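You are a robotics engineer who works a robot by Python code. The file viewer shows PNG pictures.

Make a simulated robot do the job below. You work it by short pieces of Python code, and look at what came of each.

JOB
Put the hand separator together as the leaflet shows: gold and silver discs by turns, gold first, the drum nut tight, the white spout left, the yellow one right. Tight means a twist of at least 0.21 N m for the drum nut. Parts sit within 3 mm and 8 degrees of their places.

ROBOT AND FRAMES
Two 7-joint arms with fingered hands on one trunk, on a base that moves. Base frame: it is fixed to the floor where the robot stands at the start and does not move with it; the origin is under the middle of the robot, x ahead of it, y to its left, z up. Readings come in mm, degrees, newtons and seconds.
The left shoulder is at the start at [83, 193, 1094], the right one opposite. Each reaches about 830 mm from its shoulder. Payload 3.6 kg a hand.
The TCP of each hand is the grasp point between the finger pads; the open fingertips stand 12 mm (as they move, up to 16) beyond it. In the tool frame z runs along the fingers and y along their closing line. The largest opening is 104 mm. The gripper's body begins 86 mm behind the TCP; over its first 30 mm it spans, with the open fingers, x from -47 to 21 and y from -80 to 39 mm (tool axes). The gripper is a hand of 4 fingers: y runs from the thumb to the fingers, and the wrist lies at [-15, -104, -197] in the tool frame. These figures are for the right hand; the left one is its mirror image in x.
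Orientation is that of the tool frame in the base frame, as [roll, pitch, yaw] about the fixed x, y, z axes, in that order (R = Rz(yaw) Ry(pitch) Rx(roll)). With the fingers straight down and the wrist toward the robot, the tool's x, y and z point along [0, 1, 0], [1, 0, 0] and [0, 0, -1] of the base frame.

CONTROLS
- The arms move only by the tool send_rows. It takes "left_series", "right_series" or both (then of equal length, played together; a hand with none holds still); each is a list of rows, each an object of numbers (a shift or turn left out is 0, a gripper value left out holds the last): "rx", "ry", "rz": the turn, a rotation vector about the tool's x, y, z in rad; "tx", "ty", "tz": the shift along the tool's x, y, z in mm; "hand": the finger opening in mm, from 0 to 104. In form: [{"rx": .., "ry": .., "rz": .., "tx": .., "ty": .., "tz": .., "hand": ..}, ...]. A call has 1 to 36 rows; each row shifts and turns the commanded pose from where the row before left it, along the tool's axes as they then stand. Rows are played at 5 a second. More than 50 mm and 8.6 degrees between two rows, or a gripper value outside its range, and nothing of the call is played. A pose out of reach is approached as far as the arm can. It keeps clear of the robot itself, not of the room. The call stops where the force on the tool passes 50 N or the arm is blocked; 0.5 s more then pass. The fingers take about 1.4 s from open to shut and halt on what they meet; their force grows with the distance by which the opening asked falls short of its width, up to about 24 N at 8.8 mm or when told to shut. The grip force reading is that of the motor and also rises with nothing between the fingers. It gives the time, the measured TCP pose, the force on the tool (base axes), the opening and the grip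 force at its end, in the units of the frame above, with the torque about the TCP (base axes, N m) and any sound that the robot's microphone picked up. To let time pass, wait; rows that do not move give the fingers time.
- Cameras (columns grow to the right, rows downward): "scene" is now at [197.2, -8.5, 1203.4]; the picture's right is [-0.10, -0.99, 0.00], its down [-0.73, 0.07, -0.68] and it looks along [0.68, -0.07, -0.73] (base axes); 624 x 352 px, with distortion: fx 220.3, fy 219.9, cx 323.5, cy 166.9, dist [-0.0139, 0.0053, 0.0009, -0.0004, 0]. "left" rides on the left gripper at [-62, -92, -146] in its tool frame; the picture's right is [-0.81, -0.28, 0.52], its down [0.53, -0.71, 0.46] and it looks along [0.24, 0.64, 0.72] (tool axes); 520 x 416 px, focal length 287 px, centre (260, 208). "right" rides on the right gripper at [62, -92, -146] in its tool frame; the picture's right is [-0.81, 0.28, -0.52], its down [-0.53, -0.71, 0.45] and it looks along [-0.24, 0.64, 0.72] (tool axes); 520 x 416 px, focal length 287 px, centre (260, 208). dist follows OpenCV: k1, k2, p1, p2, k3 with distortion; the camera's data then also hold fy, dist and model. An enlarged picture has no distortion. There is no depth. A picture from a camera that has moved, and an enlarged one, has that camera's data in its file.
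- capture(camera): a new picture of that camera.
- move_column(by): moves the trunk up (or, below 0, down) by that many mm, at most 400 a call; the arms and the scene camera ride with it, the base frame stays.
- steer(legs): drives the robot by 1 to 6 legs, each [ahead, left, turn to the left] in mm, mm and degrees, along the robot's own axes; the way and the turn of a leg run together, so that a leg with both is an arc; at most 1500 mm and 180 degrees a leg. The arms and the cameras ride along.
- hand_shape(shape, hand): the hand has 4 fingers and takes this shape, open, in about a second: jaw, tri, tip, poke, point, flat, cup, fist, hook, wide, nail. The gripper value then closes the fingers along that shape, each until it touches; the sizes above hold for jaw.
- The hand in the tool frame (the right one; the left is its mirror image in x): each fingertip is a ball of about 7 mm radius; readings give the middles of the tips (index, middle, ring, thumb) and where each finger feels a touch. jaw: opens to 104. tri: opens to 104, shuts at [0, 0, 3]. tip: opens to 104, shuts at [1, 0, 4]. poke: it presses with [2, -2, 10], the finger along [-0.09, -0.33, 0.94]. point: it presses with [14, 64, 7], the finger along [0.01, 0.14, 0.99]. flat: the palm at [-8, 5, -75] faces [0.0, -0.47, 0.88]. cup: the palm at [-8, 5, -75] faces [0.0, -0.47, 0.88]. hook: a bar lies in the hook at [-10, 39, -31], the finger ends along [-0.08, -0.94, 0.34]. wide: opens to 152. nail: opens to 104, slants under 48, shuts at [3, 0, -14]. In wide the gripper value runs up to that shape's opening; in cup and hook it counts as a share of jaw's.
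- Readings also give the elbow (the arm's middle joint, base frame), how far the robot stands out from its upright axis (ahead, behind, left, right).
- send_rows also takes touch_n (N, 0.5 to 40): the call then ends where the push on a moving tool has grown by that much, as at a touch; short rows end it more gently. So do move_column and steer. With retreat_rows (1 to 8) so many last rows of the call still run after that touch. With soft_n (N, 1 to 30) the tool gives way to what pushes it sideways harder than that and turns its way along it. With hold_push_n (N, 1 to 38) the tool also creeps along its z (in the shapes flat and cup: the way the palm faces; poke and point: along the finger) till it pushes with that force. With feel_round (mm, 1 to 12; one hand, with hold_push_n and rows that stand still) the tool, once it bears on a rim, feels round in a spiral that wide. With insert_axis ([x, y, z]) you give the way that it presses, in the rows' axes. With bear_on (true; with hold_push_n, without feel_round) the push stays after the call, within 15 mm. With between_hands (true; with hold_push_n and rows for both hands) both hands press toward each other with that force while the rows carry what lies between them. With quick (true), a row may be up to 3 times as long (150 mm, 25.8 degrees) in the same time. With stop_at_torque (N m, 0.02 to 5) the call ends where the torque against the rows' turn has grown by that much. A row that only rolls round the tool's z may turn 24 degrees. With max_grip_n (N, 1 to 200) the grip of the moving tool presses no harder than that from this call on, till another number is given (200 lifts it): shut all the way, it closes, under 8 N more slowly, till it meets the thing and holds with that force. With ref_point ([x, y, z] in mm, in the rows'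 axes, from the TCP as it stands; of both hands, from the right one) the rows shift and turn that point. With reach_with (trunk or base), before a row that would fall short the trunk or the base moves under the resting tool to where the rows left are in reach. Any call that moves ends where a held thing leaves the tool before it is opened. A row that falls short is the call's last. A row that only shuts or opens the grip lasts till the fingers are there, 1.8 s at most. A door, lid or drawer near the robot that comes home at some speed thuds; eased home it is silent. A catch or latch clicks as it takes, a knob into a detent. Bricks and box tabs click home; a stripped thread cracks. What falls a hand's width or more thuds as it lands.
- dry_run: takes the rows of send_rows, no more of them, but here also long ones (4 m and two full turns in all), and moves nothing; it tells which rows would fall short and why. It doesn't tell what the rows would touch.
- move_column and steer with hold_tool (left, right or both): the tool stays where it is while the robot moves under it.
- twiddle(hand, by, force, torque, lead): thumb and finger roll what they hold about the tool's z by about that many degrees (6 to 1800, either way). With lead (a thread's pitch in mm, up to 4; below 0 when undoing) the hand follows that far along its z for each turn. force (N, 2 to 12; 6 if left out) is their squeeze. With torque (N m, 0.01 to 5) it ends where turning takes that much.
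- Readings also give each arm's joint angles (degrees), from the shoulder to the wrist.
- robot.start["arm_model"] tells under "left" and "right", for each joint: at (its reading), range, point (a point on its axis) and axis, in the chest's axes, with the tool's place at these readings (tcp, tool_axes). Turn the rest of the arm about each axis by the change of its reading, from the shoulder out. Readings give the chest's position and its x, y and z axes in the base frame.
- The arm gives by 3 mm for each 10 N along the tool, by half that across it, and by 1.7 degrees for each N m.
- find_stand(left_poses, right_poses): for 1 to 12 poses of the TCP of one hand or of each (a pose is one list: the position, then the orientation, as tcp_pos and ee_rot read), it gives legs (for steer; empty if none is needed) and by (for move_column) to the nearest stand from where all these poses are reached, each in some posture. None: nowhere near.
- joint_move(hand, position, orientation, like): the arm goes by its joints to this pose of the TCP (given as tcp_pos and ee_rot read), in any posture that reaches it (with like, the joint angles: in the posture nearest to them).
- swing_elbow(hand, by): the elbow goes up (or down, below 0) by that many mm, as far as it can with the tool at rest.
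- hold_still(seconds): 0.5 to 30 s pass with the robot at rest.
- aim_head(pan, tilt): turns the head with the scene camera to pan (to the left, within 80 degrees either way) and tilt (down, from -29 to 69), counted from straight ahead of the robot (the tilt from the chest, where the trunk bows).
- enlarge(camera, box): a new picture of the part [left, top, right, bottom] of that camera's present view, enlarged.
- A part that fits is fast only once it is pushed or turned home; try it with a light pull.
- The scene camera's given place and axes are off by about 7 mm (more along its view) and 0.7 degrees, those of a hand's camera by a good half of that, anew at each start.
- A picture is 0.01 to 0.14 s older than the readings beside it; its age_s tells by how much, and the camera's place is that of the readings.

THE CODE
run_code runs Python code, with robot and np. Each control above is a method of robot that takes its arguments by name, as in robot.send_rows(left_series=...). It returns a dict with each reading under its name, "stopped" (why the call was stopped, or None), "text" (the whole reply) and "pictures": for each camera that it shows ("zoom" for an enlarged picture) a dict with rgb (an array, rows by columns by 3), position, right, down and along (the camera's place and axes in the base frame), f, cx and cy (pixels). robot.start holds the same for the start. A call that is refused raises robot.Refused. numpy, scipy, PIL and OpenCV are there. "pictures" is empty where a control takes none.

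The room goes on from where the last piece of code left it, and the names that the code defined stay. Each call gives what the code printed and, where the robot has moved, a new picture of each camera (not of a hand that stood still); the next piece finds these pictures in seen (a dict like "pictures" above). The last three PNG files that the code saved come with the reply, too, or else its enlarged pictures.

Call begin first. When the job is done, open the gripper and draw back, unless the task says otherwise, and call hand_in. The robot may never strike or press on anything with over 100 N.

Request:
begin()

```text
The code runs in /workdir/runs/start0.
clock: 0.0
left_tcp_pos: [582.9, 166.7, 1163.0]
left_ee_rot: [180.0, 0.0, 89.9]
left_contact_force: [0.6, -0.4, -0.6]
left_ft_torque: [0.0, 0.03, -0.03]
left_finger_gap: 103.7
left_gripper_force: 0.1
left_shape: jaw
left_fingertips: [[-5.8, 58.1, 2.4], [10.9, 58.9, 4.4], [27.7, 59.8, 0.1], [0.5, -59.0, 2.2]]
left_joint angles: [127.5, 29.0, -42.0, 86.9, 56.9, -115.2, 38.1]
left_elbow: [361.4, 327.2, 1138.3]
right_tcp_pos: [467.8, -267.9, 1131.8]
right_ee_rot: [179.8, -0.1, 90.0]
right_contact_force: [0.6, -0.3, -0.2]
right_ft_torque: [0.01, -0.02, -0.03]
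right_finger_gap: 103.7
right_gripper_force: 0.0
right_shape: jaw
right_fingertips: [[5.7, 57.9, 2.8], [-10.3, 59.1, 3.8], [-27.9, 58.9, 0.1], [0.6, -59.1, 1.9]]
right_joint angles: [120.9, 57.1, -36.2, 113.7, -102.0, 115.1, -135.8]
right_elbow: [264.0, -443.6, 1110.6]
trunk travel left (down, up): [-325.0, 211.0]
robot x, y, heading: [-2.3, 1.9, -0.1]
stands out: [658.0, 279.0, 406.0, 524.0]
chest position: [66.1, 0.5, 1105.3]
chest axes: [[0.8388, 0.0, -0.5444], [0.0, 1.0, 0.0], [0.5444, 0.0, 0.8388]]
head pan, tilt: [-5.8, 47.2]
at 0 s; pictures: scene, right, left
```

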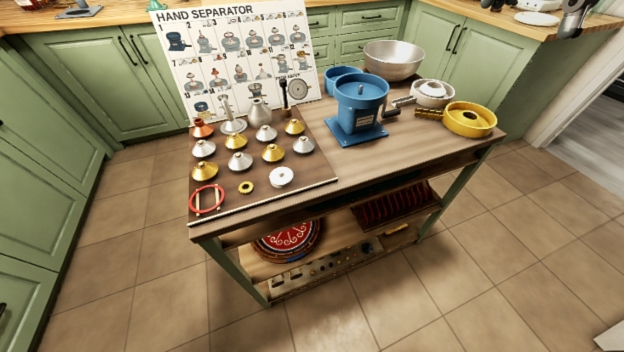

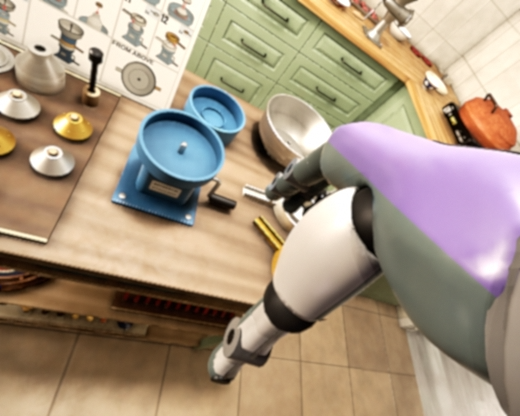

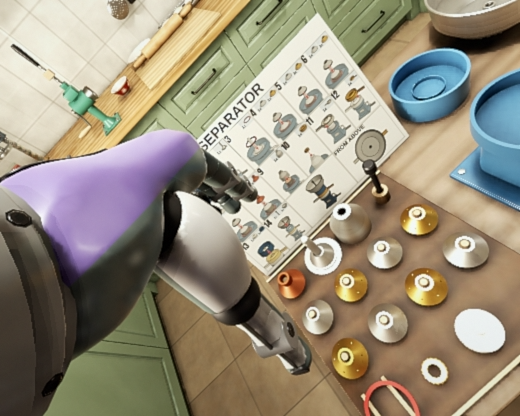

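```python
import cv2, json
from PIL import Image
print(robot.start.keys())
print(robot.start['arm_model'])
def save(p,name):
    Image.fromarray(p['rgb']).save(name)
r=robot.enlarge(camera='scene', box=[140,0,330,125]); save(r['pictures']['zoom'],'a.png'); print(r['text']); print(r['pictures']['zoom']['rgb'].shape)
r=robot.enlarge(camera='scene', box=[170,80,350,230]); save(r['pictures']['zoom'],'b.png')
r=robot.enlarge(camera='scene', box=[310,30,510,160]); save(r['pictures']['zoom'],'c.png')
```

```text
dict_keys(['stopped', 'text', 'clock', 'left_tcp_pos', 'left_ee_rot', 'left_contact_force', 'left_ft_torque', 'left_finger_gap', 'left_gripper_force', 'left_shape', 'left_fingertips', 'left_joint angles', 'left_elbow', 'right_tcp_pos', 'right_ee_rot', 'right_contact_force', 'right_ft_torque', 'right_finger_gap', 'right_gripper_force', 'right_shape', 'right_fingertips', 'right_joint angles', 'right_elbow', 'trunk travel left (down, up)', 'robot x, y, heading', 'stands out', 'chest position', 'chest axes', 'head pan, tilt', 'pictures', 'arm_model'])
{'left': {'at': [127.48, 29.04, -42.05, 86.86, 56.94, -115.17, 38.07], 'range': [[-66.0, 170.0], [-23.0, 147.0], [-147.0, 147.0], [2.0, 144.0], [-164.0, 164.0], [-115.0, 115.0], [-172.0, 172.0]], 'point': [[20.0, 124.6, 0.0], [20.0, 192.6, 0.0], [84.9, 238.0, 49.8], [230.8, 327.0, 188.9], [237.0, 290.6, 278.3], [206.5, 181.3, 437.9], [258.2, 181.3, 419.1]], 'axis': [[0.0, -1.0, 0.0], [-0.6085, 0.0, 0.7935], [-0.6937, -0.4855, -0.532], [0.6936, -0.6492, -0.3121], [0.1556, 0.5581, -0.8151], [-0.2111, -0.7873, -0.5794], [-0.9396, 0.0, 0.3424]], 'slides': [False, False, False, False, False, False, False], 'tcp': [401.5, 166.3, 329.3], 'tool_axes': [[0.0, 1.0, 0.0], [0.8389, 0.0, 0.5443], [0.5443, 0.0, -0.8389]]}, 'right': {'at':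 [120.94, 57.1, -36.24, 113.71, -101.98, 115.1, -135.79], 'range': [[-66.0, 170.0], [-23.0, 147.0], [-147.0, 147.0], [2.0, 144.0], [-164.0, 164.0], [-115.0, 115.0], [-172.0, 172.0]], 'point': [[20.0, -124.6, 0.0], [20.0, -192.6, 0.0], [63.6, -271.2, 26.1], [165.7, -445.2, 114.8], [161.9, -405.6, 202.9], [127.2, -281.9, 350.7], [178.9, -281.9, 331.9]], 'axis': [[0.0, -1.0, 0.0], [0.5142, 0.0, -0.8577], [0.4659, -0.8396, 0.2793], [-0.8848, -0.4381, 0.1589], [-0.1772, 0.6316, 0.7547], [-0.238, 0.7166, -0.6556], [0.94, 0.0, -0.3413]], 'slides': [False, False, False, False, False, False, False], 'tcp': [322.3, -267.0, 242.3], 'tool_axes': [[-0.0001, 1.0, -0.0003], [0.8382, 0.0003, 0.5453], [0.5453, -0.0002, -0.8382]]}}
2.76 times; it has an f, cx and cy of its own
(350, 624, 3)
at 0 s; pictures: a.png, b.png, c.png
```

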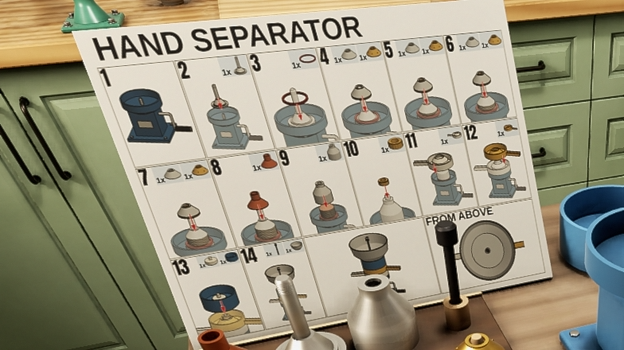

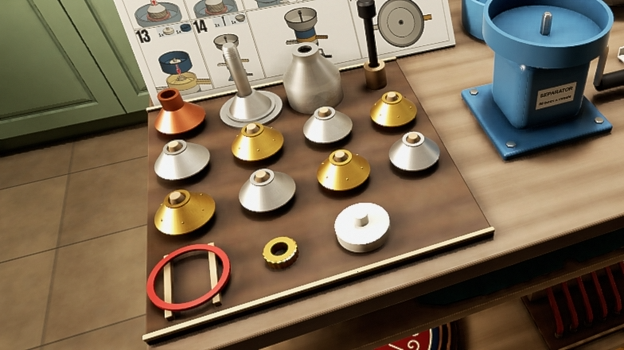

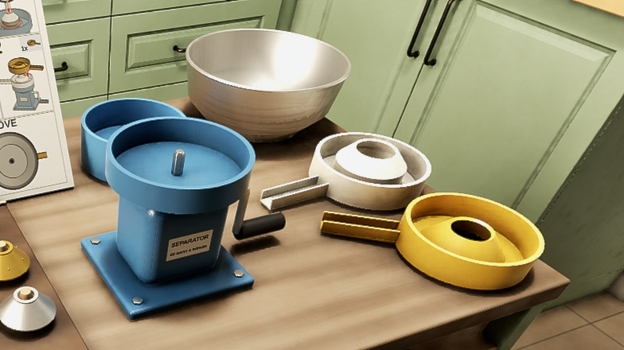

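```python
r=robot.enlarge(camera='scene', box=[155,10,245,65]); save(r['pictures']['zoom'],'a.png'); print(r['text'])
r=robot.enlarge(camera='scene', box=[225,5,325,65]); save(r['pictures']['zoom'],'b.png')
r=robot.enlarge(camera='scene', box=[170,55,270,120]); save(r['pictures']['zoom'],'c.png')
```

```text
6.22 times; it has an f, cx and cy of its own
at 0 s; pictures: a.png, b.png, c.png
```

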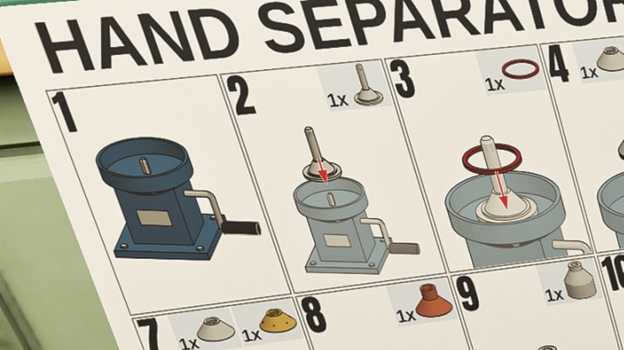

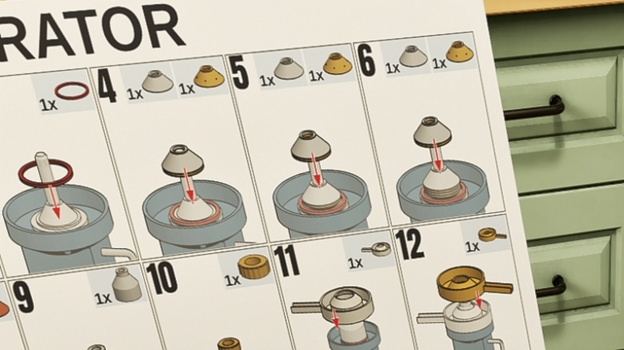

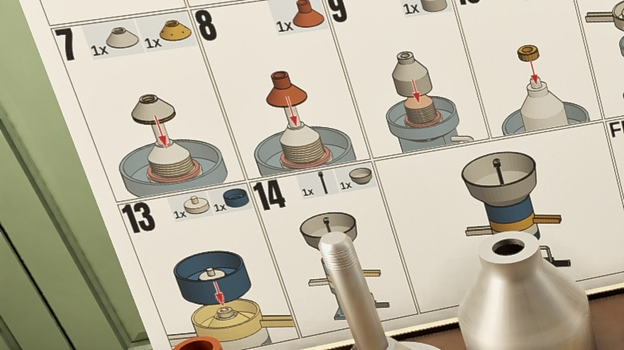

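```python
r=robot.enlarge(camera='scene', box=[235,42,330,108]); save(r['pictures']['zoom'],'a.png'); print(r['text'])
r=robot.enlarge(camera='left', box=[260,20,420,200]); save(r['pictures']['zoom'],'b.png')
r=robot.enlarge(camera='left', box=[220,140,400,290]); save(r['pictures']['zoom'],'c.png')
```

```text
5.23 times; it has an f, cx and cy of its own
at 0 s; pictures: a.png, b.png, c.png
```

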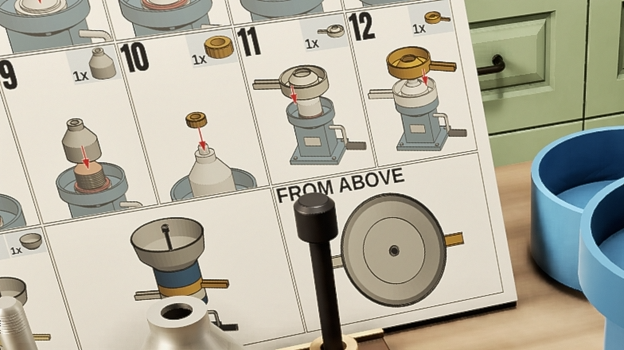

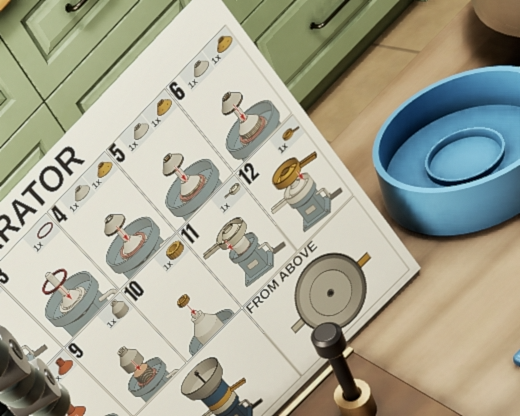

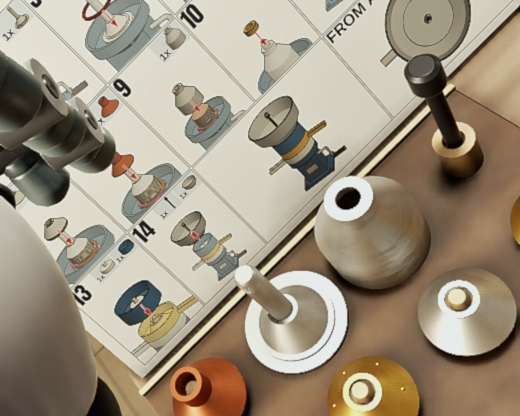

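```python
import time, pickle
from scipy.spatial.transform import Rotation as Rot
from scipy.optimize import least_squares
np.set_printoptions(precision=2, suppress=True, linewidth=150)
S0=robot.start['pictures']
for k,v in S0.items():
    print(k,{a:(b if a!='rgb' else b.shape) for a,b in v.items()})
def ray(p,u,v):
    fx=p['f']; fy=p.get('fy',fx)
    if p.get('dist') is not None:
        K=np.array([[fx,0,p['cx']],[0,fy,p['cy']],[0,0,1.]])
        x,y=cv2.undistortPoints(np.array([[[u,v]]],float),K,np.array(p['dist'],float))[0,0]
    else:
        x,y=(u-p['cx'])/fx,(v-p['cy'])/fy
    d=x*np.array(p['right'])+y*np.array(p['down'])+np.array(p['along'])
    return np.array(p['position'],float), d/np.linalg.norm(d)
def proj(p,X):
    X=np.atleast_2d(X)-np.array(p['position'])
    c=np.stack([X@np.array(p['right']),X@np.array(p['down']),X@np.array(p['along'])],1)
    x,y=c[:,0]/c[:,2],c[:,1]/c[:,2]
    if p.get('dist') is not None:
        k1,k2,p1,p2,k3=p['dist']; r2=x*x+y*y; f=1+k1*r2+k2*r2*r2+k3*r2**3
        x,y=x*f+2*p1*x*y+p2*(r2+2*x*x), y*f+p1*(r2+2*y*y)+2*p2*x*y
    return np.stack([x*p['f']+p['cx'],y*p.get('fy',p['f'])+p['cy']],1)
def tri(*obs):
    A=np.zeros((3,3));b=np.zeros(3);rs=[ray(*o) for o in obs]
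    for o,d in rs:
        M=np.eye(3)-np.outer(d,d);A+=M;b+=M@o
    X=np.linalg.solve(A,b)
    return X,np.array([np.linalg.norm(np.cross(X-o,d)) for o,d in rs])
def onz(p,u,v,z):
    o,d=ray(p,u,v); return o+d*(z-o[2])/d[2]
sc,L,R=S0['scene'],S0['left'],S0['right']
print('spindle',tri((sc,361,85),(R,184,145)))
print('plug top',tri((sc,283.5,81.5),(R,96,52),(L,369,165)))
print('hood top',tri((sc,256.5,100),(R,40,48),(L,341,210)))
print('silver r',tri((sc,303.5,139),(R,52,154),(L,468,244)))
print('gold r',tri((sc,294.5,122),(R,73,118),(L,421,212)))
print('board corner',tri((sc,337,179),(R,46,239)))
print('nut',tri((sc,246,186),(L,434,370)))
```

```text
scene {'position': array([ 197.2,   -8.5, 1203.4]), 'right': array([-0.1 , -0.99,  0.  ]), 'down': array([-0.73,  0.07, -0.68]), 'along': array([ 0.68, -0.07, -0.73]), 'f': 220.3, 'cx': 323.5, 'cy': 166.9, 'fy': 219.9, 'dist': array([-0.01,  0.01,  0.  , -0.  ,  0.  ]), 'model': 'radial', 'age_s': 0.031, 'rgb': (352, 624, 3)}
right {'position': array([ 376.6, -204.5, 1278.3]), 'right': array([ 0.27, -0.81,  0.52]), 'down': array([-0.71, -0.53, -0.46]), 'along': array([ 0.65, -0.24, -0.72]), 'f': 286.6, 'cx': 260.0, 'cy': 208.0, 'age_s': 0.04, 'rgb': (416, 520, 3)}
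left {'position': array([ 489.9,  104.1, 1307.5]), 'right': array([-0.27, -0.81, -0.52]), 'down': array([-0.71,  0.53, -0.46]), 'along': array([ 0.64,  0.24, -0.73]), 'f': 286.6, 'cx': 260.0, 'cy': 208.0, 'age_s': 0.034, 'rgb': (416, 520, 3)}
spindle (array([ 713.51, -160.19,  932.79]), array([5.36, 5.36]))
plug top (array([787.78,  38.55, 917.15]), array([4.62, 3.54, 1.92]))
hood top (array([766.61, 115.63, 876.5 ]), array([7.33, 5.16, 2.56]))
silver r (array([633.16,  -6.56, 836.98]), array([5.79, 4.5 , 2.5 ]))
gold r (array([708.18,  14.61, 839.85]), array([6.13, 2.77, 4.11]))
board corner (array([530.09, -76.07, 793.22]), array([1.72, 1.72]))
nut (array([515.79, 128.23, 815.3 ]), array([4.9, 4.9]))
at 0 s; pictures: none, as the robot has not moved
```

```python
def ortho(p,z,x0,x1,y0,y1,s=1.0,grid=50):
    xs=np.arange(x1,x0,-1/s); ys=np.arange(y1,y0,-1/s)
    X,Y=np.meshgrid(xs,ys,indexing='ij')
    uv=proj(p,np.stack([X.ravel(),Y.ravel(),np.full(X.size,z)],1)).astype(np.float32)
    im=cv2.remap(p['rgb'],uv[:,0].reshape(X.shape),uv[:,1].reshape(X.shape),cv2.INTER_CUBIC)
    if grid:
        for x in range(int(np.ceil(x0/grid)*grid),int(x1),grid):
            r=int((x1-x)*s); cv2.line(im,(0,r),(8,r),(0,255,255),1); cv2.putText(im,str(x),(10,r+4),0,0.4,(0,255,255),1)
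        for y in range(int(np.ceil(y0/grid)*grid),int(y1),grid):
            c=int((y1-y)*s); cv2.line(im,(c,0),(c,8),(0,255,255),1); cv2.putText(im,str(y),(c-12,20),0,0.4,(0,255,255),1)
    return im
Image.fromarray(ortho(sc,795,350,1150,-700,400,0.9,100)).save('a.png')
for n,uv in dict(fl=(190,241),fr=(506,134),hb1=(343,146),hb2=(389,133),hb3=(324,120),bl=(188,225),br=(337,179)).items():
    print(n,onz(sc,*uv,795))
```

```text
fl [404.67 229.75 795.  ]
fr [ 651.47 -597.48  795.  ]
hb1 [ 646.06 -108.04  795.  ]
hb2 [ 689.42 -252.47  795.  ]
hb3 [773.25 -68.18 795.  ]
bl [440.19 244.29 795.  ]
br [530.18 -74.67 795.  ]
at 0 s; pictures: a.png
```

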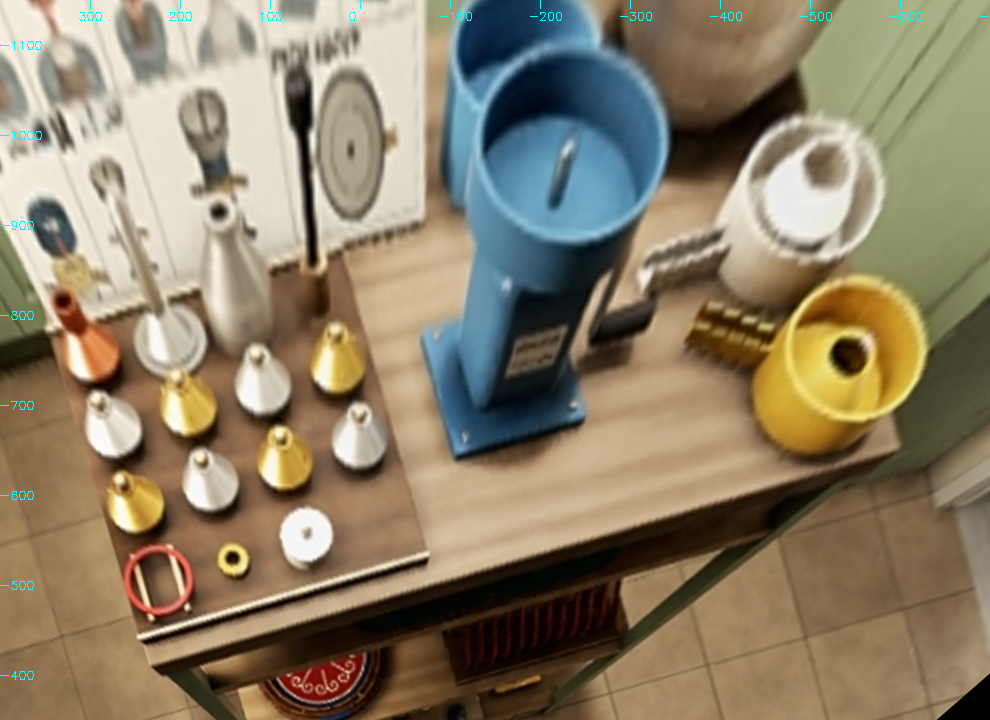

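```python
print(onz(sc,595,340,0))
r=robot.aim_head(pan=-65,tilt=55); print(r['text'])
p=robot.capture(camera='scene')['pictures']['scene']; save(p,'a.png')
r=robot.aim_head(pan=0,tilt=69)
p=robot.capture(camera='scene')['pictures']['scene']; save(p,'b.png')
print(p['position'],p['along'])
```

```text
[  173.29 -1186.37     0.  ]
clock: 1.7
left_tcp_pos: [582.9, 166.7, 1163.0]
left_ee_rot: [180.0, 0.0, 89.9]
left_contact_force: [0.4, 0.6, 0.3]
left_ft_torque: [0.01, -0.02, 0.02]
left_finger_gap: 103.7
left_gripper_force: 0.0
left_shape: jaw
left_fingertips: [[-5.8, 58.1, 2.4], [10.9, 58.9, 4.4], [27.7, 59.8, 0.1], [0.5, -59.0, 2.2]]
left_joint angles: [127.5, 29.0, -42.0, 86.9, 56.9, -115.2, 38.1]
left_elbow: [361.4, 327.2, 1138.3]
right_tcp_pos: [467.8, -267.8, 1131.8]
right_ee_rot: [179.8, -0.1, 90.0]
right_contact_force: [0.0, -0.1, -0.7]
right_ft_torque: [0.02, 0.0, 0.02]
right_finger_gap: 103.7
right_gripper_force: 0.0
right_shape: jaw
right_fingertips: [[5.7, 57.9, 2.8], [-10.3, 59.1, 3.8], [-27.9, 58.9, 0.1], [0.6, -59.1, 1.9]]
right_joint angles: [120.9, 57.1, -36.2, 113.7, -102.0, 115.1, -135.8]
right_elbow: [264.0, -443.6, 1110.6]
trunk travel left (down, up): [-325.0, 211.0]
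robot x, y, heading: [-2.3, 1.9, -0.1]
stands out: [658.0, 279.0, 406.0, 524.0]
chest position: [66.0, 0.5, 1105.3]
chest axes: [[0.8388, 0.0, -0.5444], [0.0, 1.0, 0.0], [0.5444, 0.0, 0.8388]]
head pan, tilt: [-64.9, 55.0]
[ 171.5   -0.  1176.1] [ 0.36 -0.   -0.93]
at 3 s; pictures: scene, a.png, b.png
```

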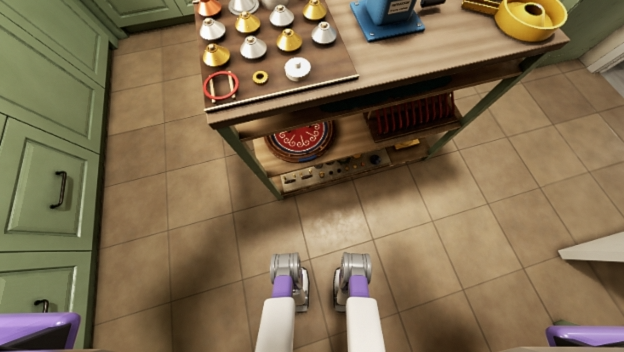

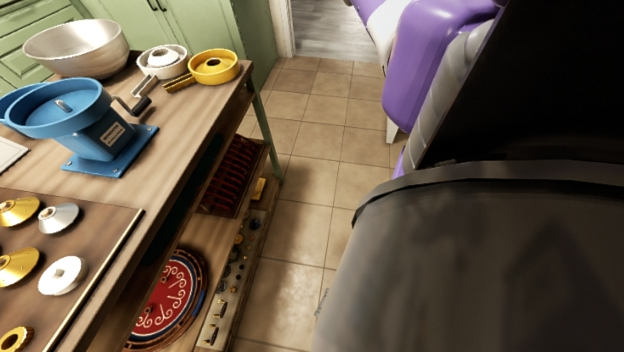

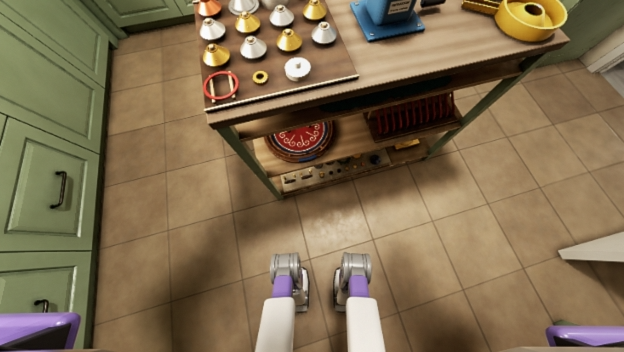

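```python
ST={}
def upd(r):
    for k,v in r.items():
        if k not in('pictures','text'): ST[k]=v
    return r
def brief(r,h=None):
    s=''
    for hh in ([h] if h else ['left','right']):
        if hh+'_tcp_pos' in r:
            s+=f"{hh}: p{np.array(r[hh+'_tcp_pos'])} o{np.array(r[hh+'_ee_rot'])} F{np.array(r[hh+'_contact_force'])} T{np.array(r[hh+'_ft_torque'])} gap {r[hh+'_finger_gap']} gf {r[hh+'_gripper_force']}\n"
    extra={k:v for k,v in r.items() if not any(k.endswith(e) for e in('tcp_pos','ee_rot','contact_force','ft_torque','finger_gap','gripper_force','_shape','fingertips','joint angles','elbow')) and k not in('pictures','text','trunk travel left (down, up)','robot x, y, heading','stands out','chest position','chest axes','head pan, tilt') and v is not None}
    print(s+'   '+str(extra))
r=upd(robot.steer(legs=[[0,-200,0],[170,-60,16.6]])); print(r['text'])
r=upd(robot.aim_head(pan=0,tilt=45))
```

```text
clock: 7.3
left_tcp_pos: [686.3, 96.3, 1162.2]
left_ee_rot: [-180.0, 0.0, 106.9]
left_contact_force: [-0.4, 0.4, -0.3]
left_ft_torque: [0.0, 0.02, 0.02]
left_finger_gap: 103.7
left_gripper_force: 0.1
left_shape: jaw
left_fingertips: [[-5.8, 58.1, 2.4], [10.9, 58.9, 4.4], [27.7, 59.8, 0.1], [0.5, -59.0, 2.2]]
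left_joint angles: [127.5, 29.0, -42.1, 86.9, 56.9, -115.2, 38.1]
left_elbow: [428.9, 186.8, 1137.6]
right_tcp_pos: [702.2, -350.8, 1132.3]
right_ee_rot: [180.0, 0.1, 106.8]
right_contact_force: [-0.1, -0.3, -0.3]
right_ft_torque: [-0.01, 0.0, -0.03]
right_finger_gap: 103.7
right_gripper_force: 0.0
right_shape: jaw
right_fingertips: [[5.7, 57.9, 2.8], [-10.3, 59.1, 3.8], [-27.9, 58.9, 0.1], [0.6, -59.1, 1.9]]
right_joint angles: [120.9, 57.1, -36.2, 113.7, -102.0, 115.1, -135.8]
right_elbow: [561.1, -580.9, 1109.8]
trunk travel left (down, up): [-325.0, 211.0]
robot x, y, heading: [173.5, -228.7, 16.9]
stands out: [659.0, 279.0, 405.0, 524.0]
chest position: [239.8, -211.8, 1104.9]
chest axes: [[0.8026, 0.2428, -0.5449], [-0.2895, 0.9572, 0.0001], [0.5216, 0.1576, 0.8385]]
head pan, tilt: [0.0, 68.8]
at 9 s; pictures: scene, right, left
```

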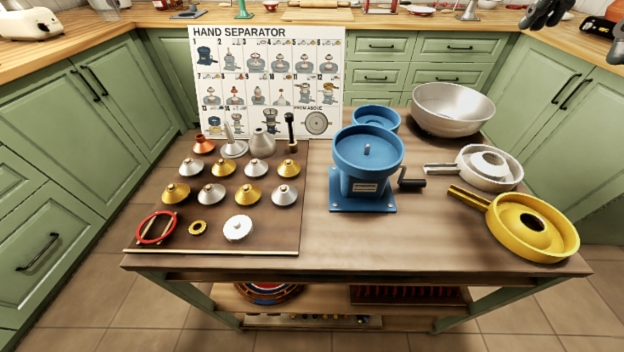

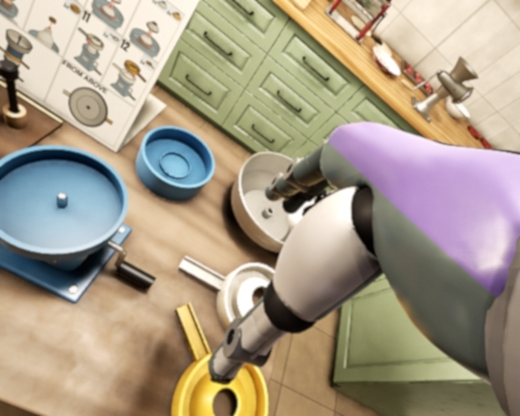

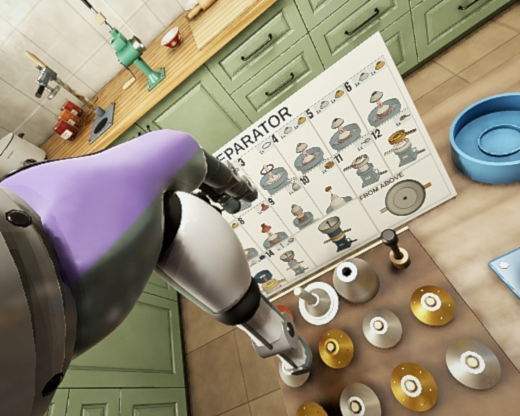

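```python
W0=np.array([173.5,-228.7,0]); WR=Rot.from_euler('z',16.9,degrees=True).as_matrix()
def b2w(p): return WR.T@(np.array(p,float)-W0)
def w2b(p): return WR@np.array(p,float)+W0
def picW(p,cam=None):
    q=dict(p); q['position']=b2w(p['position'])
    for k in('right','down','along'): q[k]=WR.T@np.array(p[k],float)
    q['cam']=cam
    return q
def pose(h,r=None):
    r=r or ST
    return b2w(r[h+'_tcp_pos']), WR.T@Rot.from_euler('xyz',r[h+'_ee_rot'],degrees=True).as_matrix()
def cap(cam):
    r=robot.capture(camera=cam); return picW(r['pictures'][cam],cam)
def zoom(cam,box,name=None):
    r=robot.enlarge(camera=cam,box=[int(round(b)) for b in box]); p=picW(r['pictures']['zoom'],cam)
    if name: save(p,name)
    return p
r=robot.capture(camera='scene'); print(r.keys()); print(repr(r['pictures']['scene']['right'].tolist()))
z1=zoom('scene',[185,105,305,173],'a.png')
z2=zoom('scene',[130,180,260,253],'b.png')
z3=zoom('scene',[315,115,435,215],'c.png')
print({k:v for k,v in z1.items() if k!='rgb'})
```

```text
dict_keys(['stopped', 'text', 'taken', 'pictures'])
[0.2891, -0.9573, 0.0]
{'position': array([ 202.18,   -3.95, 1206.8 ]), 'right': array([-0., -1.,  0.]), 'down': array([-0.71,  0.  , -0.71]), 'along': array([ 0.71, -0.  , -0.71]), 'f': 1125.6, 'cx': 714.7, 'cy': 319.1, 'age_s': 0.05, 'cam': 'scene'}
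at 9 s; pictures: a.png, b.png, c.png
```

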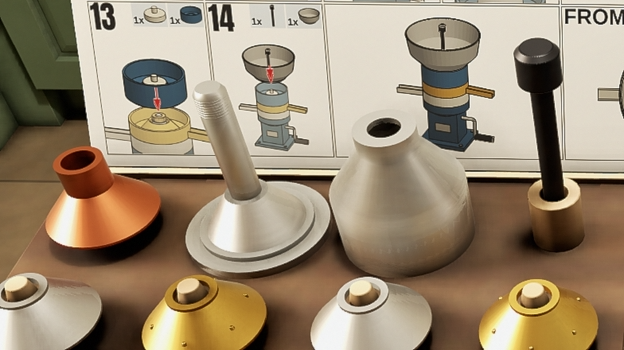

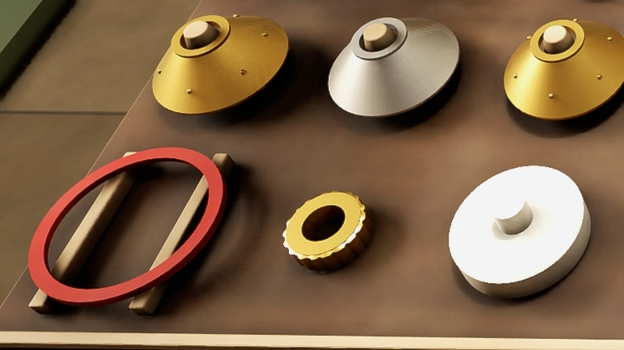

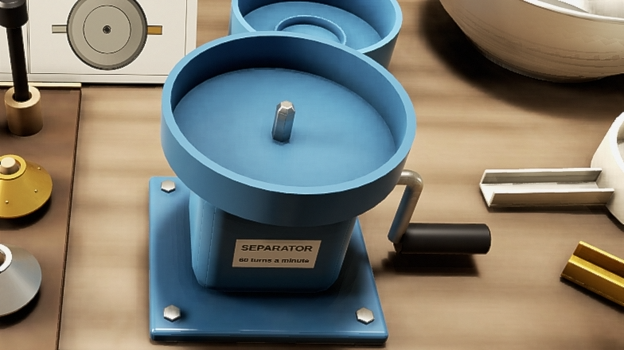

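```python
RD=np.array([[0,1,0],[1,0,0],[0,0,-1.]]).T
def Rw(yaw=0,pitch=0,roll=0):
    # pitch>0: fingers tilt forward (wrist toward robot); roll>0: fingers tilt to the left
    return Rot.from_euler('z',yaw,degrees=True).as_matrix()@Rot.from_euler('y',-pitch,degrees=True).as_matrix()@Rot.from_euler('x',roll,degrees=True).as_matrix()@RD
def mkrows(p0,R0,p1,R1,step=30,astep=6,hand=None,n=None):
    rv=Rot.from_matrix(R0.T@R1).as_rotvec(); d=np.array(p1,float)-p0
    n=n or max(1,int(np.ceil(np.linalg.norm(d)/step)),int(np.ceil(np.degrees(np.linalg.norm(rv))/astep)))
    rows=[];Rc=R0.copy()
    for i in range(n):
        t=Rc.T@d/n
        row=dict(tx=float(t[0]),ty=float(t[1]),tz=float(t[2]),rx=float(rv[0]/n),ry=float(rv[1]/n),rz=float(rv[2]/n))
        if hand is not None: row['hand']=float(hand)
        rows.append(row); Rc=Rc@Rot.from_rotvec(rv/n).as_matrix()
    return rows
LAST={}
def send(h,rows,**kw):
    r=upd(robot.send_rows(**{h+'_series':rows},**kw)); LAST['r']=r
    return r
def show(h,r=None,tag=''):
    r=r or LAST['r']
    p,R=pose(h,r)
    e=Rot.from_matrix(R@RD.T).as_euler('ZYX',degrees=True)
    F=WR.T@np.array(r[h+'_contact_force']);T=WR.T@np.array(r[h+'_ft_torque'])
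    known=('tcp_pos','ee_rot','contact_force','ft_torque','finger_gap','gripper_force','_shape','fingertips','joint angles','elbow')
    extra={k:v for k,v in r.items() if not any(k.endswith(e_) for e_ in known) and k not in('pictures','text','trunk travel left (down, up)','robot x, y, heading','stands out','chest position','chest axes','head pan, tilt','clock') and v is not None}
    print(f"{tag} {h} p{p} ypr{np.array([e[0],-e[1],e[2]]).round(1)} F{F.round(1)} T{T} gap {r[h+'_finger_gap']} gf {r[h+'_gripper_force']} {extra if extra else ''}")
def dry(h,p,R):
    p0,R0=pose(h); rows=mkrows(p0,R0,p,R,step=45,astep=8)
    return robot.dry_run(**{h+'_series':rows})['text']
def go(h,p=None,R=None,step=30,astep=6,hand=None,quiet=False,fix=0,**kw):
    p0,R0=pose(h)
    p=p0 if p is None else np.array(p,float); R=R0 if R is None else R
    rows=mkrows(p0,R0,p,R,step,astep,hand)
    for i in range(0,len(rows),36):
        r=send(h,rows[i:i+36],**kw)
        if r['stopped']: break
    for k in range(fix):
        if r['stopped']: break
        p0,R0=pose(h)
        if np.linalg.norm(p-p0)<0.3 and np.degrees(Rot.from_matrix(R0.T@R).magnitude())<0.2: break
        r=send(h,mkrows(p0,R0,p,R,step,astep),**kw)
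    if not quiet or r['stopped']: show(h,r)
    return r
upd(robot.hold_still(seconds=0.5))
for h in('left','right'): print(pose(h))
print(dry('left',[480,200,1050],Rw(0)))
print(dry('left',[450,0,1050],Rw(0)))
print(dry('left',[460,-90,1030],Rw(-30)))
print(dry('right',[460,-200,1050],Rw(0)))
for n,uv in dict(spindle=((367,145),930),hb=((330,211),795),disc=((177,195),810),disc2=((289,168),810),ye=((533,222),830),wh=((489,160),830),ch=((376,115),850),bowl=((453,100),900),leaf=((330,140),795)).items():
    print(n,onz(picW(seen['scene']),*uv[0],uv[1]))
```

```text
(array([ 584.75,  162.01, 1162.6 ]), array([[ 0.,  1., -0.],
       [ 1., -0.,  0.],
       [ 0., -0., -1.]]))
(array([ 470.18, -270.46, 1132.7 ]), array([[-0.,  1.,  0.],
       [ 1.,  0., -0.],
       [-0.,  0., -1.]]))
every row is in reach
left fingertips at the last pose, as now bent (base frame): [[631.0, 113.0, 1047.0], [627.0, 130.0, 1046.0], [623.0, 146.0, 1050.0], [518.0, 85.0, 1048.0]]
every row is in reach
left fingertips at the last pose, as now bent (base frame): [[660.0, -87.0, 1047.0], [656.0, -70.0, 1046.0], [652.0, -54.0, 1050.0], [547.0, -115.0, 1048.0]]
every row is in reach
left fingertips at the last pose, as now bent (base frame): [[694.0, -200.0, 1027.0], [699.0, -184.0, 1026.0], [704.0, -168.0, 1030.0], [581.0, -168.0, 1028.0]]
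every row is in reach
right fingertips at the last pose, as now bent (base frame): [[726.0, -264.0, 1047.0], [731.0, -280.0, 1046.0], [736.0, -297.0, 1050.0], [615.0, -304.0, 1048.0]]
spindle [540.12 -90.46 930.  ]
hb [476.33 -18.74 795.  ]
disc [509.47 327.74 810.  ]
disc2 [595.13  82.83 810.  ]
ye [ 426.62 -412.86  830.  ]
wh [ 603.23 -421.17  830.  ]
ch [ 779.81 -162.78  850.  ]
bowl [ 779.47 -375.01  900.  ]
leaf [728.73 -24.43 795.  ]
at 9 s; pictures: scene
```

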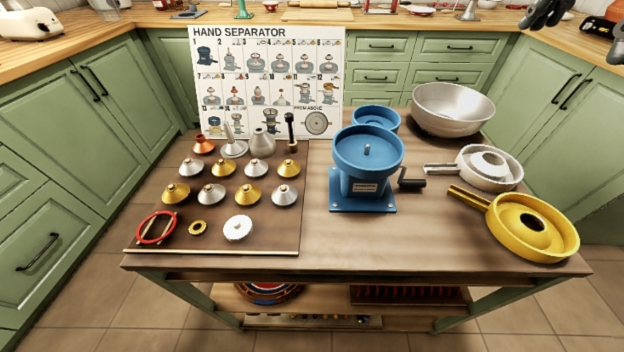

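```python
CAL=[]
def calshot(cam):
    boxes={'left':[[260,0,520,208],[260,208,520,416],[100,0,360,208]],'right':[[0,0,260,208],[0,208,260,416],[160,0,420,208]],
           'scene':[[0,0,312,176],[312,0,624,176],[0,120,312,296],[312,120,624,296],[156,20,468,196]]}[cam]
    full=cap(cam)
    zs=[zoom(cam,b) for b in boxes]
    CAL.append(dict(cam=cam,full=full,zs=zs,pose=pose(cam) if cam!='scene' else None,head=ST['head pan, tilt'],chest=(ST['chest position'],ST['chest axes'])))
    return full
calshot('left'); calshot('right'); calshot('scene')
ims=[]
for p,R in [([480,250,1060],Rw(0)),([480,320,1020],Rw(-30)),([450,200,1000],Rw(10,-10)),([430,110,1020],Rw(25,10)),([480,60,1080],Rw(40,0,-10)),([430,30,1060],Rw(0,15)),([470,130,1040],Rw(-15,0,15))]:
    r=go('left',p,R)
    upd(robot.hold_still(seconds=0.5))
    ims.append(calshot('left')['rgb'])
    print(ST['left_joint angles'],ST['chest position'])
ims.append(ims[0]*0)
Image.fromarray(np.vstack([np.hstack(ims[:4]),np.hstack(ims[4:])])).save('a.png')
```

```text
left p[ 475.91  249.95 1061.7 ] ypr[-0.   0.1  0. ] F[ 0.1  0.2 -0.8] T[ 0.   -0.02 -0.03] gap 103.7 gf 0.0 {"left joints allow a turn about the tool's z of": [170.0, -100.0]}
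[117.3, 66.7, -50.1, 123.2, 77.0, -98.4, 49.9] [238.9, -212.7, 1111.2]
 left p[ 479.34  319.03 1020.8 ] ypr[-30.3  -0.   -0.2] F[-0.2  0.3  0. ] T[0.02 0.03 0.02] gap 103.7 gf 0.1 {"left joints allow a turn about the tool's z of": [160.0, -180.0]}
[104.8, 80.4, -46.1, 110.9, 96.5, -78.5, 0.7] [241.4, -212.0, 1105.8]
 left p[451.3  201.61 999.2 ] ypr[10.3 -9.6  0.2] F[-0.5  0.8  0.5] T[ 0.03  0.01 -0.01] gap 103.7 gf 0.0 {"left joints allow a turn about the tool's z of": [210.0, -130.0]}
[115.0, 58.2, -56.3, 127.8, 75.5, -107.3, 71.3] [239.9, -212.7, 1108.3]
 left p[ 431.24  110.82 1018.6 ] ypr[24.9  9.9  0.2] F[ 0.3 -0.1  0.7] T[-0.01  0.03 -0.03] gap 103.7 gf 0.1 {"left joints allow a turn about the tool's z of": [280.0, -60.0]}
[140.3, 37.1, -85.5, 139.1, 70.9, -115.7, 118.1] [237.4, -213.3, 1115.3]
 left p[ 479.14   58.65 1079.5 ] ypr[ 40.1  -0.2 -10.1] F[0.6 1.2 0.5] T[-0.01  0.02  0.02] gap 103.7 gf 0.1 {"left joints allow a turn about the tool's z of": [270.0, -70.0]}
[153.3, 29.0, -88.9, 115.9, 85.2, -106.9, 124.9] [239.3, -211.9, 1109.3]
 left p[ 429.49   29.73 1060.5 ] ypr[-0.3 15.  -0.1] F[-0.3 -0.   0.3] T[0.02 0.   0.  ] gap 103.7 gf 0.0 {"left joints allow a turn about the tool's z of": [260.0, -80.0]}
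[154.2, 32.5, -88.8, 138.0, 71.0, -95.8, 104.4] [239.6, -211.5, 1110.8]
 left p[ 468.96  130.4  1040.6 ] ypr[-15.   -0.2  15.2] F[-0.7  0.2  0.3] T[-0.01 -0.01 -0.01] gap 103.7 gf 0.0 {"left joints allow a turn about the tool's z of": [210.0, -130.0]}
[150.3, 47.7, -91.8, 128.6, 76.7, -89.5, 60.4] [239.7, -211.5, 1110.8]
at 24 s; pictures: scene, left
```

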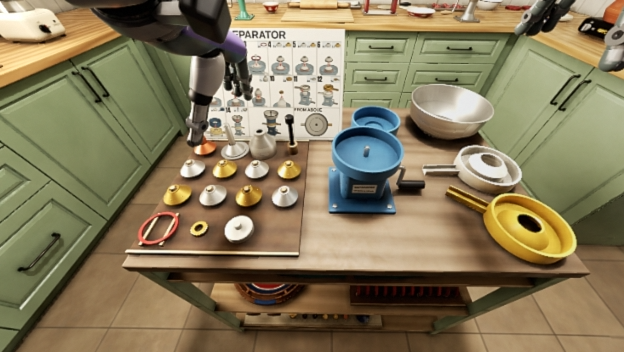

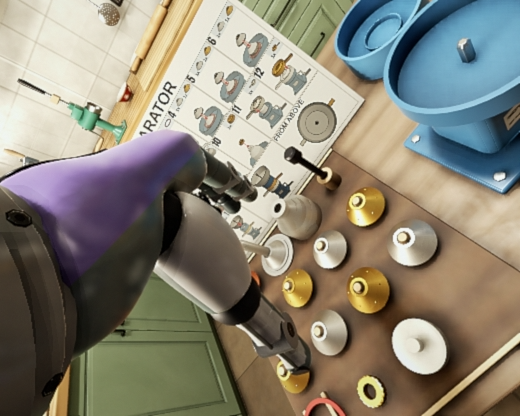

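```python
go('left',[430,330,1080],Rw(0))
ims=[]
for p,R in [([450,-220,1070],Rw(0)),([430,-130,1060],Rw(20,10)),([470,-300,1040],Rw(30,0)),([470,-200,1060],Rw(-30,0,10)),([450,-380,1020],Rw(-15,10,-10)),([450,-60,1060],Rw(0,10,10)),([450,-300,1060],Rw(0,-5,-15))]:
    r=go('right',p,R)
    upd(robot.hold_still(seconds=0.5))
    ims.append(calshot('right')['rgb'])
go('right',[400,-420,1080],Rw(0))
for pan,tilt in [(0,45),(25,45),(-25,45),(10,30),(-10,58)]:
    upd(robot.aim_head(pan=pan,tilt=tilt)); upd(robot.hold_still(seconds=0.5)); calshot('scene')
upd(robot.aim_head(pan=0,tilt=42))
ims.append(ims[0]*0)
Image.fromarray(np.vstack([np.hstack(ims[:4]),np.hstack(ims[4:])])).save('r.png')
print(ST['robot x, y, heading'])
```

```text
left p[ 430.98  330.8  1082.7 ] ypr[-0.4 -0.1 -0.2] F[-0.1  0.4  0.3] T[-0.04  0.   -0.02] gap 103.7 gf 0.0 {"left joints allow a turn about the tool's z of": [130.0, -50.0]}
 right p[ 449.68 -220.97 1072.2 ] ypr[-0.1  0.1 -0.2] F[-0.  -0.4 -0.1] T[ 0.02  0.   -0.01] gap 103.7 gf 0.1 {"right joints allow a turn about the tool's z of": [80.0, -40.0]}
 right p[ 431.5  -127.75 1060.7 ] ypr[20.  10.   0.1] F[ 0.4  0.4 -0.1] T[-0.    0.02 -0.02] gap 103.7 gf 0.1 {"right joints allow a turn about the tool's z of": [310.0, -40.0]}
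 right p[ 469.09 -300.54 1036.9 ] ypr[29.7  0.1  0.2] F[0.3 0.4 0.3] T[0.06 0.05 0.01] gap 103.7 gf 0.1 {"right joints allow a turn about the tool's z of": [250.0, 0.0]}
 right p[ 469.86 -200.66 1060.4 ] ypr[-29.7   0.2   9.5] F[ 0.2  0.2 -0.4] T[ 0.01 -0.02  0.01] gap 103.7 gf 0.1 {"right joints allow a turn about the tool's z of": [280.0, -70.0]}
 right p[ 450.11 -381.94 1019.2 ] ypr[-15.1   9.8  -9.7] F[-1.2 -0.9 -0.4] T[ 0.02 -0.01  0.01] gap 103.7 gf 0.0 {"right joints allow a turn about the tool's z of": [30.0, -30.0]}
 right p[ 449.72  -58.15 1059.1 ] ypr[-0.5  9.8 10.3] F[-0.8  0.1 -0.1] T[ 0.01 -0.01  0.  ] gap 103.7 gf 0.2 {"right joints allow a turn about the tool's z of": [290.0, -60.0]}
 right p[ 451.67 -299.75 1060.8 ] ypr[  0.3  -5.1 -15. ] F[-0.4  0.2 -0.4] T[ 0.03 -0.02  0.01] gap 103.7 gf 0.0 {"right joints allow a turn about the tool's z of": [50.0, -30.0]}
 right p[ 399.29 -419.18 1080.1 ] ypr[-0.3  0.2 -0.1] F[-0.1  0.3 -0.2] T[-0.02  0.02  0.02] gap 103.7 gf 0.1 {"right joints allow a turn about the tool's z of": [40.0, -10.0]}
[173.9, -228.8, 16.9]
at 54 s; pictures: scene, right, left
```

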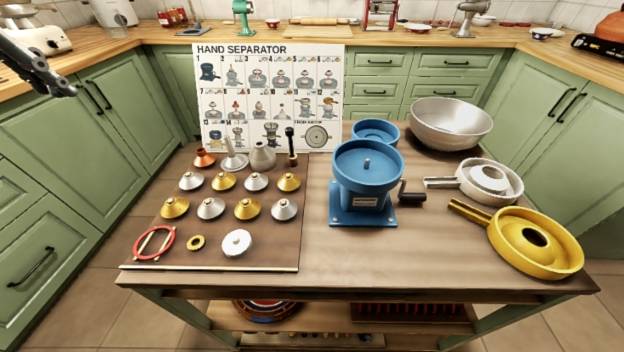

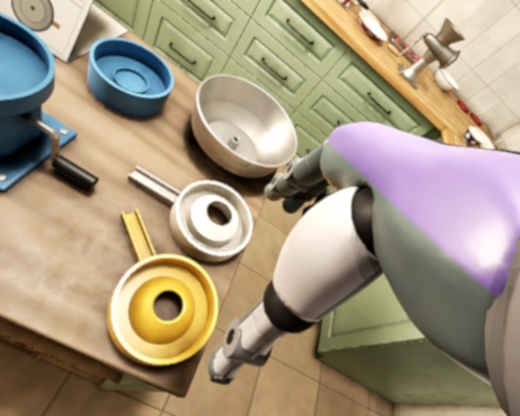

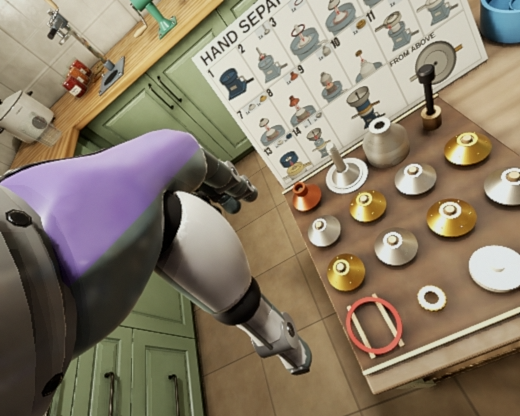

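```python
pickle.dump(CAL,open('cal.pkl','wb'))
sift=cv2.SIFT_create(nfeatures=2500,contrastThreshold=0.02)
def camR(p): 
    M=np.stack([p['right'],p['down'],p['along']],1); u,s,vt=np.linalg.svd(M); return u@vt
polyL=np.array([[0,165],[120,130],[200,120],[262,185],[250,260],[322,350],[310,385],[270,370],[200,320],[150,290],[70,416],[0,416]],np.float32)
polyR=polyL.copy(); polyR[:,0]=520-polyR[:,0]
FE=[]
for c in CAL:
    xy=[];de=[]
    for z in c['zs']:
        g=cv2.cvtColor(z['rgb'],cv2.COLOR_RGB2GRAY)
        k,d=sift.detectAndCompute(g,None)
        if d is None: continue
        uv=np.array([q.pt for q in k])
        n=np.stack([(uv[:,0]-z['cx'])/z['f'],(uv[:,1]-z['cy'])/z['f']],1)
        ok=np.ones(len(n),bool)
        if c['cam']!='scene':
            poly=polyL if c['cam']=='left' else polyR
            f=c['full']; U=n*f['f']+[f['cx'],f['cy']]
            ok=np.array([cv2.pointPolygonTest(poly,(float(a),float(b)),False)<0 for a,b in U])
        xy.append(n[ok]);de.append(d[ok])
    d=np.vstack(de); d=np.sqrt(d/(d.sum(1,keepdims=True)+1e-6))
    FE.append((np.vstack(xy),d.astype(np.float32)))
print([len(f[0]) for f in FE])
print([ (np.abs(c['zs'][0]['position']-c['zs'][-1]['position']).max(),np.abs(c['zs'][0]['along']-c['zs'][-1]['along']).max()) for c in CAL][:6])
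bf=cv2.BFMatcher()
M=[]
t=time.time()
for i in range(len(CAL)):
    for j in range(i+1,len(CAL)):
        ms=bf.knnMatch(FE[i][1],FE[j][1],k=2)
        g=[(m.queryIdx,m.trainIdx) for m,n in ms if m.distance<0.72*n.distance]
        if len(g)<10: continue
        g=np.array(g); a=FE[i][0][g[:,0]]; b=FE[j][0][g[:,1]]
        pa,pb=CAL[i]['zs'][0],CAL[j]['zs'][0]
        da=np.c_[a,np.ones(len(a))]@camR(pa).T; db=np.c_[b,np.ones(len(b))]@camR(pb).T
        da/=np.linalg.norm(da,axis=1,keepdims=True); db/=np.linalg.norm(db,axis=1,keepdims=True)
        t_=pb['position']-pa['position']
        if np.linalg.norm(t_)<60: continue
        n=np.cross(da,t_); n/=np.linalg.norm(n,axis=1,keepdims=True)
        e=np.abs((n*db).sum(1)); ok=e<0.05
        if ok.sum()<12: continue
        E,mask=cv2.findEssentialMat(a[ok],b[ok],np.eye(3),cv2.RANSAC,0.999,0.002)
        if mask is None: continue
        gg=g[ok][mask.ravel()>0]
        if len(gg)>=12: M.append((i,j,gg))
print(len(M),sum(len(m[2]) for m in M),time.time()-t)
```

```text
[3252, 2188, 4398, 3217, 2460, 1903, 3251, 3244, 2496, 2418, 2028, 2904, 1899, 1903, 1417, 3317, 1170, 4501, 4790, 4482, 5301, 3053]
[(np.float64(0.0), np.float64(0.0)), (np.float64(0.0), np.float64(0.0)), (np.float64(0.0), np.float64(0.0)), (np.float64(0.0), np.float64(0.0)), (np.float64(0.0), np.float64(0.0)), (np.float64(0.0), np.float64(0.0))]
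189 25540 100.24519658088684
at 54 s; pictures: none, as the robot has not moved
```

```python
par={}
def find(a):
    while par.setdefault(a,a)!=a:
        par[a]=par[par[a]]; a=par[a]
    return a
for i,j,g in M:
    for a,b in g: par[find((i,a))]=find((j,b))
tr={}
for k in list(par): tr.setdefault(find(k),[]).append(k)
T=[]
for v in tr.values():
    d={}
    for i,a in v: d.setdefault(i,[]).append(FE[i][0][a])
    if any(np.ptp(np.array(x),axis=0).max()>0.003 for x in d.values()): continue
    if len(d)>=3: T.append({i:np.mean(x,0) for i,x in d.items()})
print(len(T))
oi=np.array([i for t_ in T for i in t_]); op=np.array([k for k,t_ in enumerate(T) for i in t_]); ox=np.array([x for t_ in T for x in t_.values()])
cams=['left','right','scene']; ci=np.array([cams.index(c['cam']) for c in CAL])
P0=np.array([c['zs'][0]['position'] for c in CAL]); R0s=np.array([camR(c['zs'][0]) for c in CAL]); NS=len(CAL)
def model(x):
    c=x[:27].reshape(3,9); s=x[27:].reshape(NS,6)
    Rc=Rot.from_rotvec(np.radians(c[ci,3:6]+s[:,3:])).as_matrix()
    return P0+np.einsum('nij,nj->ni',R0s,c[ci,:3]+s[:,:3]), R0s@Rc, c
def resid(x,w,ret=False):
    P,Rr,c=model(x); cc=c[ci[oi]]
    xy=ox*(1+cc[:,6:7]/100)*(1+cc[:,7:8]/100*(ox**2).sum(1,keepdims=True))
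    d=np.einsum('nij,nj->ni',Rr[oi],np.c_[xy,np.ones(len(xy))]); d/=np.linalg.norm(d,axis=1,keepdims=True)
    Mx=(np.eye(3)-d[:,:,None]*d[:,None,:])*w[:,None,None]
    A=np.zeros((len(T),3,3))+1e-9*np.eye(3);b=np.zeros((len(T),3))
    np.add.at(A,op,Mx); np.add.at(b,op,np.einsum('nij,nj->ni',Mx,P[oi]))
    X=np.linalg.solve(A,b[...,None])[...,0]
    q=np.einsum('nji,nj->ni',Rr[oi],X[op]-P[oi]); e=q[:,:2]/np.maximum(q[:,2:],50)-xy
    if ret: return e,X
    s=x[27:].reshape(NS,6)
    return np.r_[(e*np.sqrt(w)[:,None]).ravel()/0.002,(c/[5,5,5,.6,.6,.6,.5,.5,1]).ravel(),(s/[.4,.4,.4,.06,.06,.06]).ravel()]
x=np.zeros(27+6*NS); w=np.ones(len(oi))
e,X=resid(x,w,True); near=(np.linalg.norm(X-[500,0,900],axis=1)<1300)[op]
for it,th in enumerate([0.02,0.008,0.003,0.0015,0.0012]):
    e,X=resid(x,np.maximum(w,1e-4),True); n=np.linalg.norm(e,axis=1)
    w=near/(1+(n/th)**2)**2+1e-6
    x=least_squares(resid,x,args=(w,),max_nfev=4).x
    e,X=resid(x,w,True); n=np.linalg.norm(e,axis=1)
    print(it,np.median(n[near])*1000); print(x[:27].reshape(3,9))
print(x[27:].reshape(NS,6))
```

```text
1789
0 0.5129946786763988
[[-1.68 -0.51 -2.52 -0.35 -0.04  0.22 -0.2  -0.13  0.  ]
 [ 0.68 -0.19  0.53 -0.05 -0.29 -0.25 -1.23 -0.24  0.  ]
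 [ 1.37  1.9   2.55 -0.63  0.42 -0.12 -1.43 -0.24 -0.  ]]
1 0.47381115555590125
[[-1.31 -0.1  -5.26 -0.27 -0.13  0.19 -0.42 -0.26 -0.  ]
 [ 1.36  0.2   3.19 -0.01 -0.28 -0.23 -0.57 -0.06  0.  ]
 [ 3.4   2.56  8.17 -0.56  0.28 -0.13 -0.4  -0.08 -0.  ]]
2 0.4537562477990243
[[-1.18 -0.12 -4.79 -0.27 -0.14  0.19 -0.26 -0.21  0.  ]
 [ 1.36  0.19  3.64 -0.03 -0.26 -0.21 -0.44 -0.02 -0.  ]
 [ 3.4   2.66  8.64 -0.56  0.3  -0.12 -0.27 -0.05 -0.  ]]
3 0.4225954900922024
[[-1.09 -0.15 -4.6  -0.27 -0.15  0.19 -0.18 -0.19 -0.  ]
 [ 1.44  0.28  3.87 -0.03 -0.25 -0.21 -0.37 -0.02 -0.  ]
 [ 3.42  2.73  8.91 -0.55  0.31 -0.12 -0.19 -0.02 -0.  ]]
4 0.399465397801634
[[-1.06 -0.15 -4.56 -0.26 -0.16  0.19 -0.16 -0.18 -0.  ]
 [ 1.5   0.35  3.92 -0.02 -0.25 -0.2  -0.35 -0.03 -0.  ]
 [ 3.43  2.75  8.99 -0.55  0.31 -0.11 -0.17 -0.02 -0.  ]]
[[ 0.09  0.09 -0.   -0.02  0.02 -0.03]
 [-0.1   0.08 -0.46  0.03 -0.07 -0.05]
 [ 0.07  0.03 -0.02  0.   -0.01  0.01]
 [ 0.04  0.24 -0.27 -0.01  0.02  0.01]
 [ 0.12 -0.15  0.24  0.01  0.03  0.03]
 [ 0.33  0.03  0.16 -0.02  0.06  0.03]
 [ 0.08 -0.12  0.22  0.03 -0.01  0.06]
 [-0.16 -0.47 -0.21  0.09 -0.02 -0.04]
 [-0.13  0.51 -0.25 -0.08 -0.07 -0.04]
 [-0.37 -0.12  0.08 -0.   -0.04 -0.01]
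 [ 0.13 -0.2   0.09  0.04  0.03  0.01]
 [-0.4   0.1  -0.18 -0.01 -0.08  0.04]
 [ 0.    0.1   0.07 -0.02  0.01 -0.03]
 [ 0.05 -0.05  0.07 -0.03  0.03  0.05]
 [-0.07  0.09 -0.04  0.   -0.02 -0.01]
 [ 0.21 -0.15  0.38  0.01  0.07 -0.03]
 [ 0.18  0.03  0.1  -0.    0.03  0.  ]
 [ 0.03  0.05  0.04  0.01 -0.    0.01]
 [-0.    0.02  0.    0.02  0.01 -0.01]
 [-0.04 -0.04 -0.02 -0.02  0.   -0.01]
 [-0.02 -0.09  0.06 -0.    0.    0.01]
 [-0.02  0.05 -0.01 -0.01  0.   -0.01]]
at 54 s; pictures: none, as the robot has not moved
```

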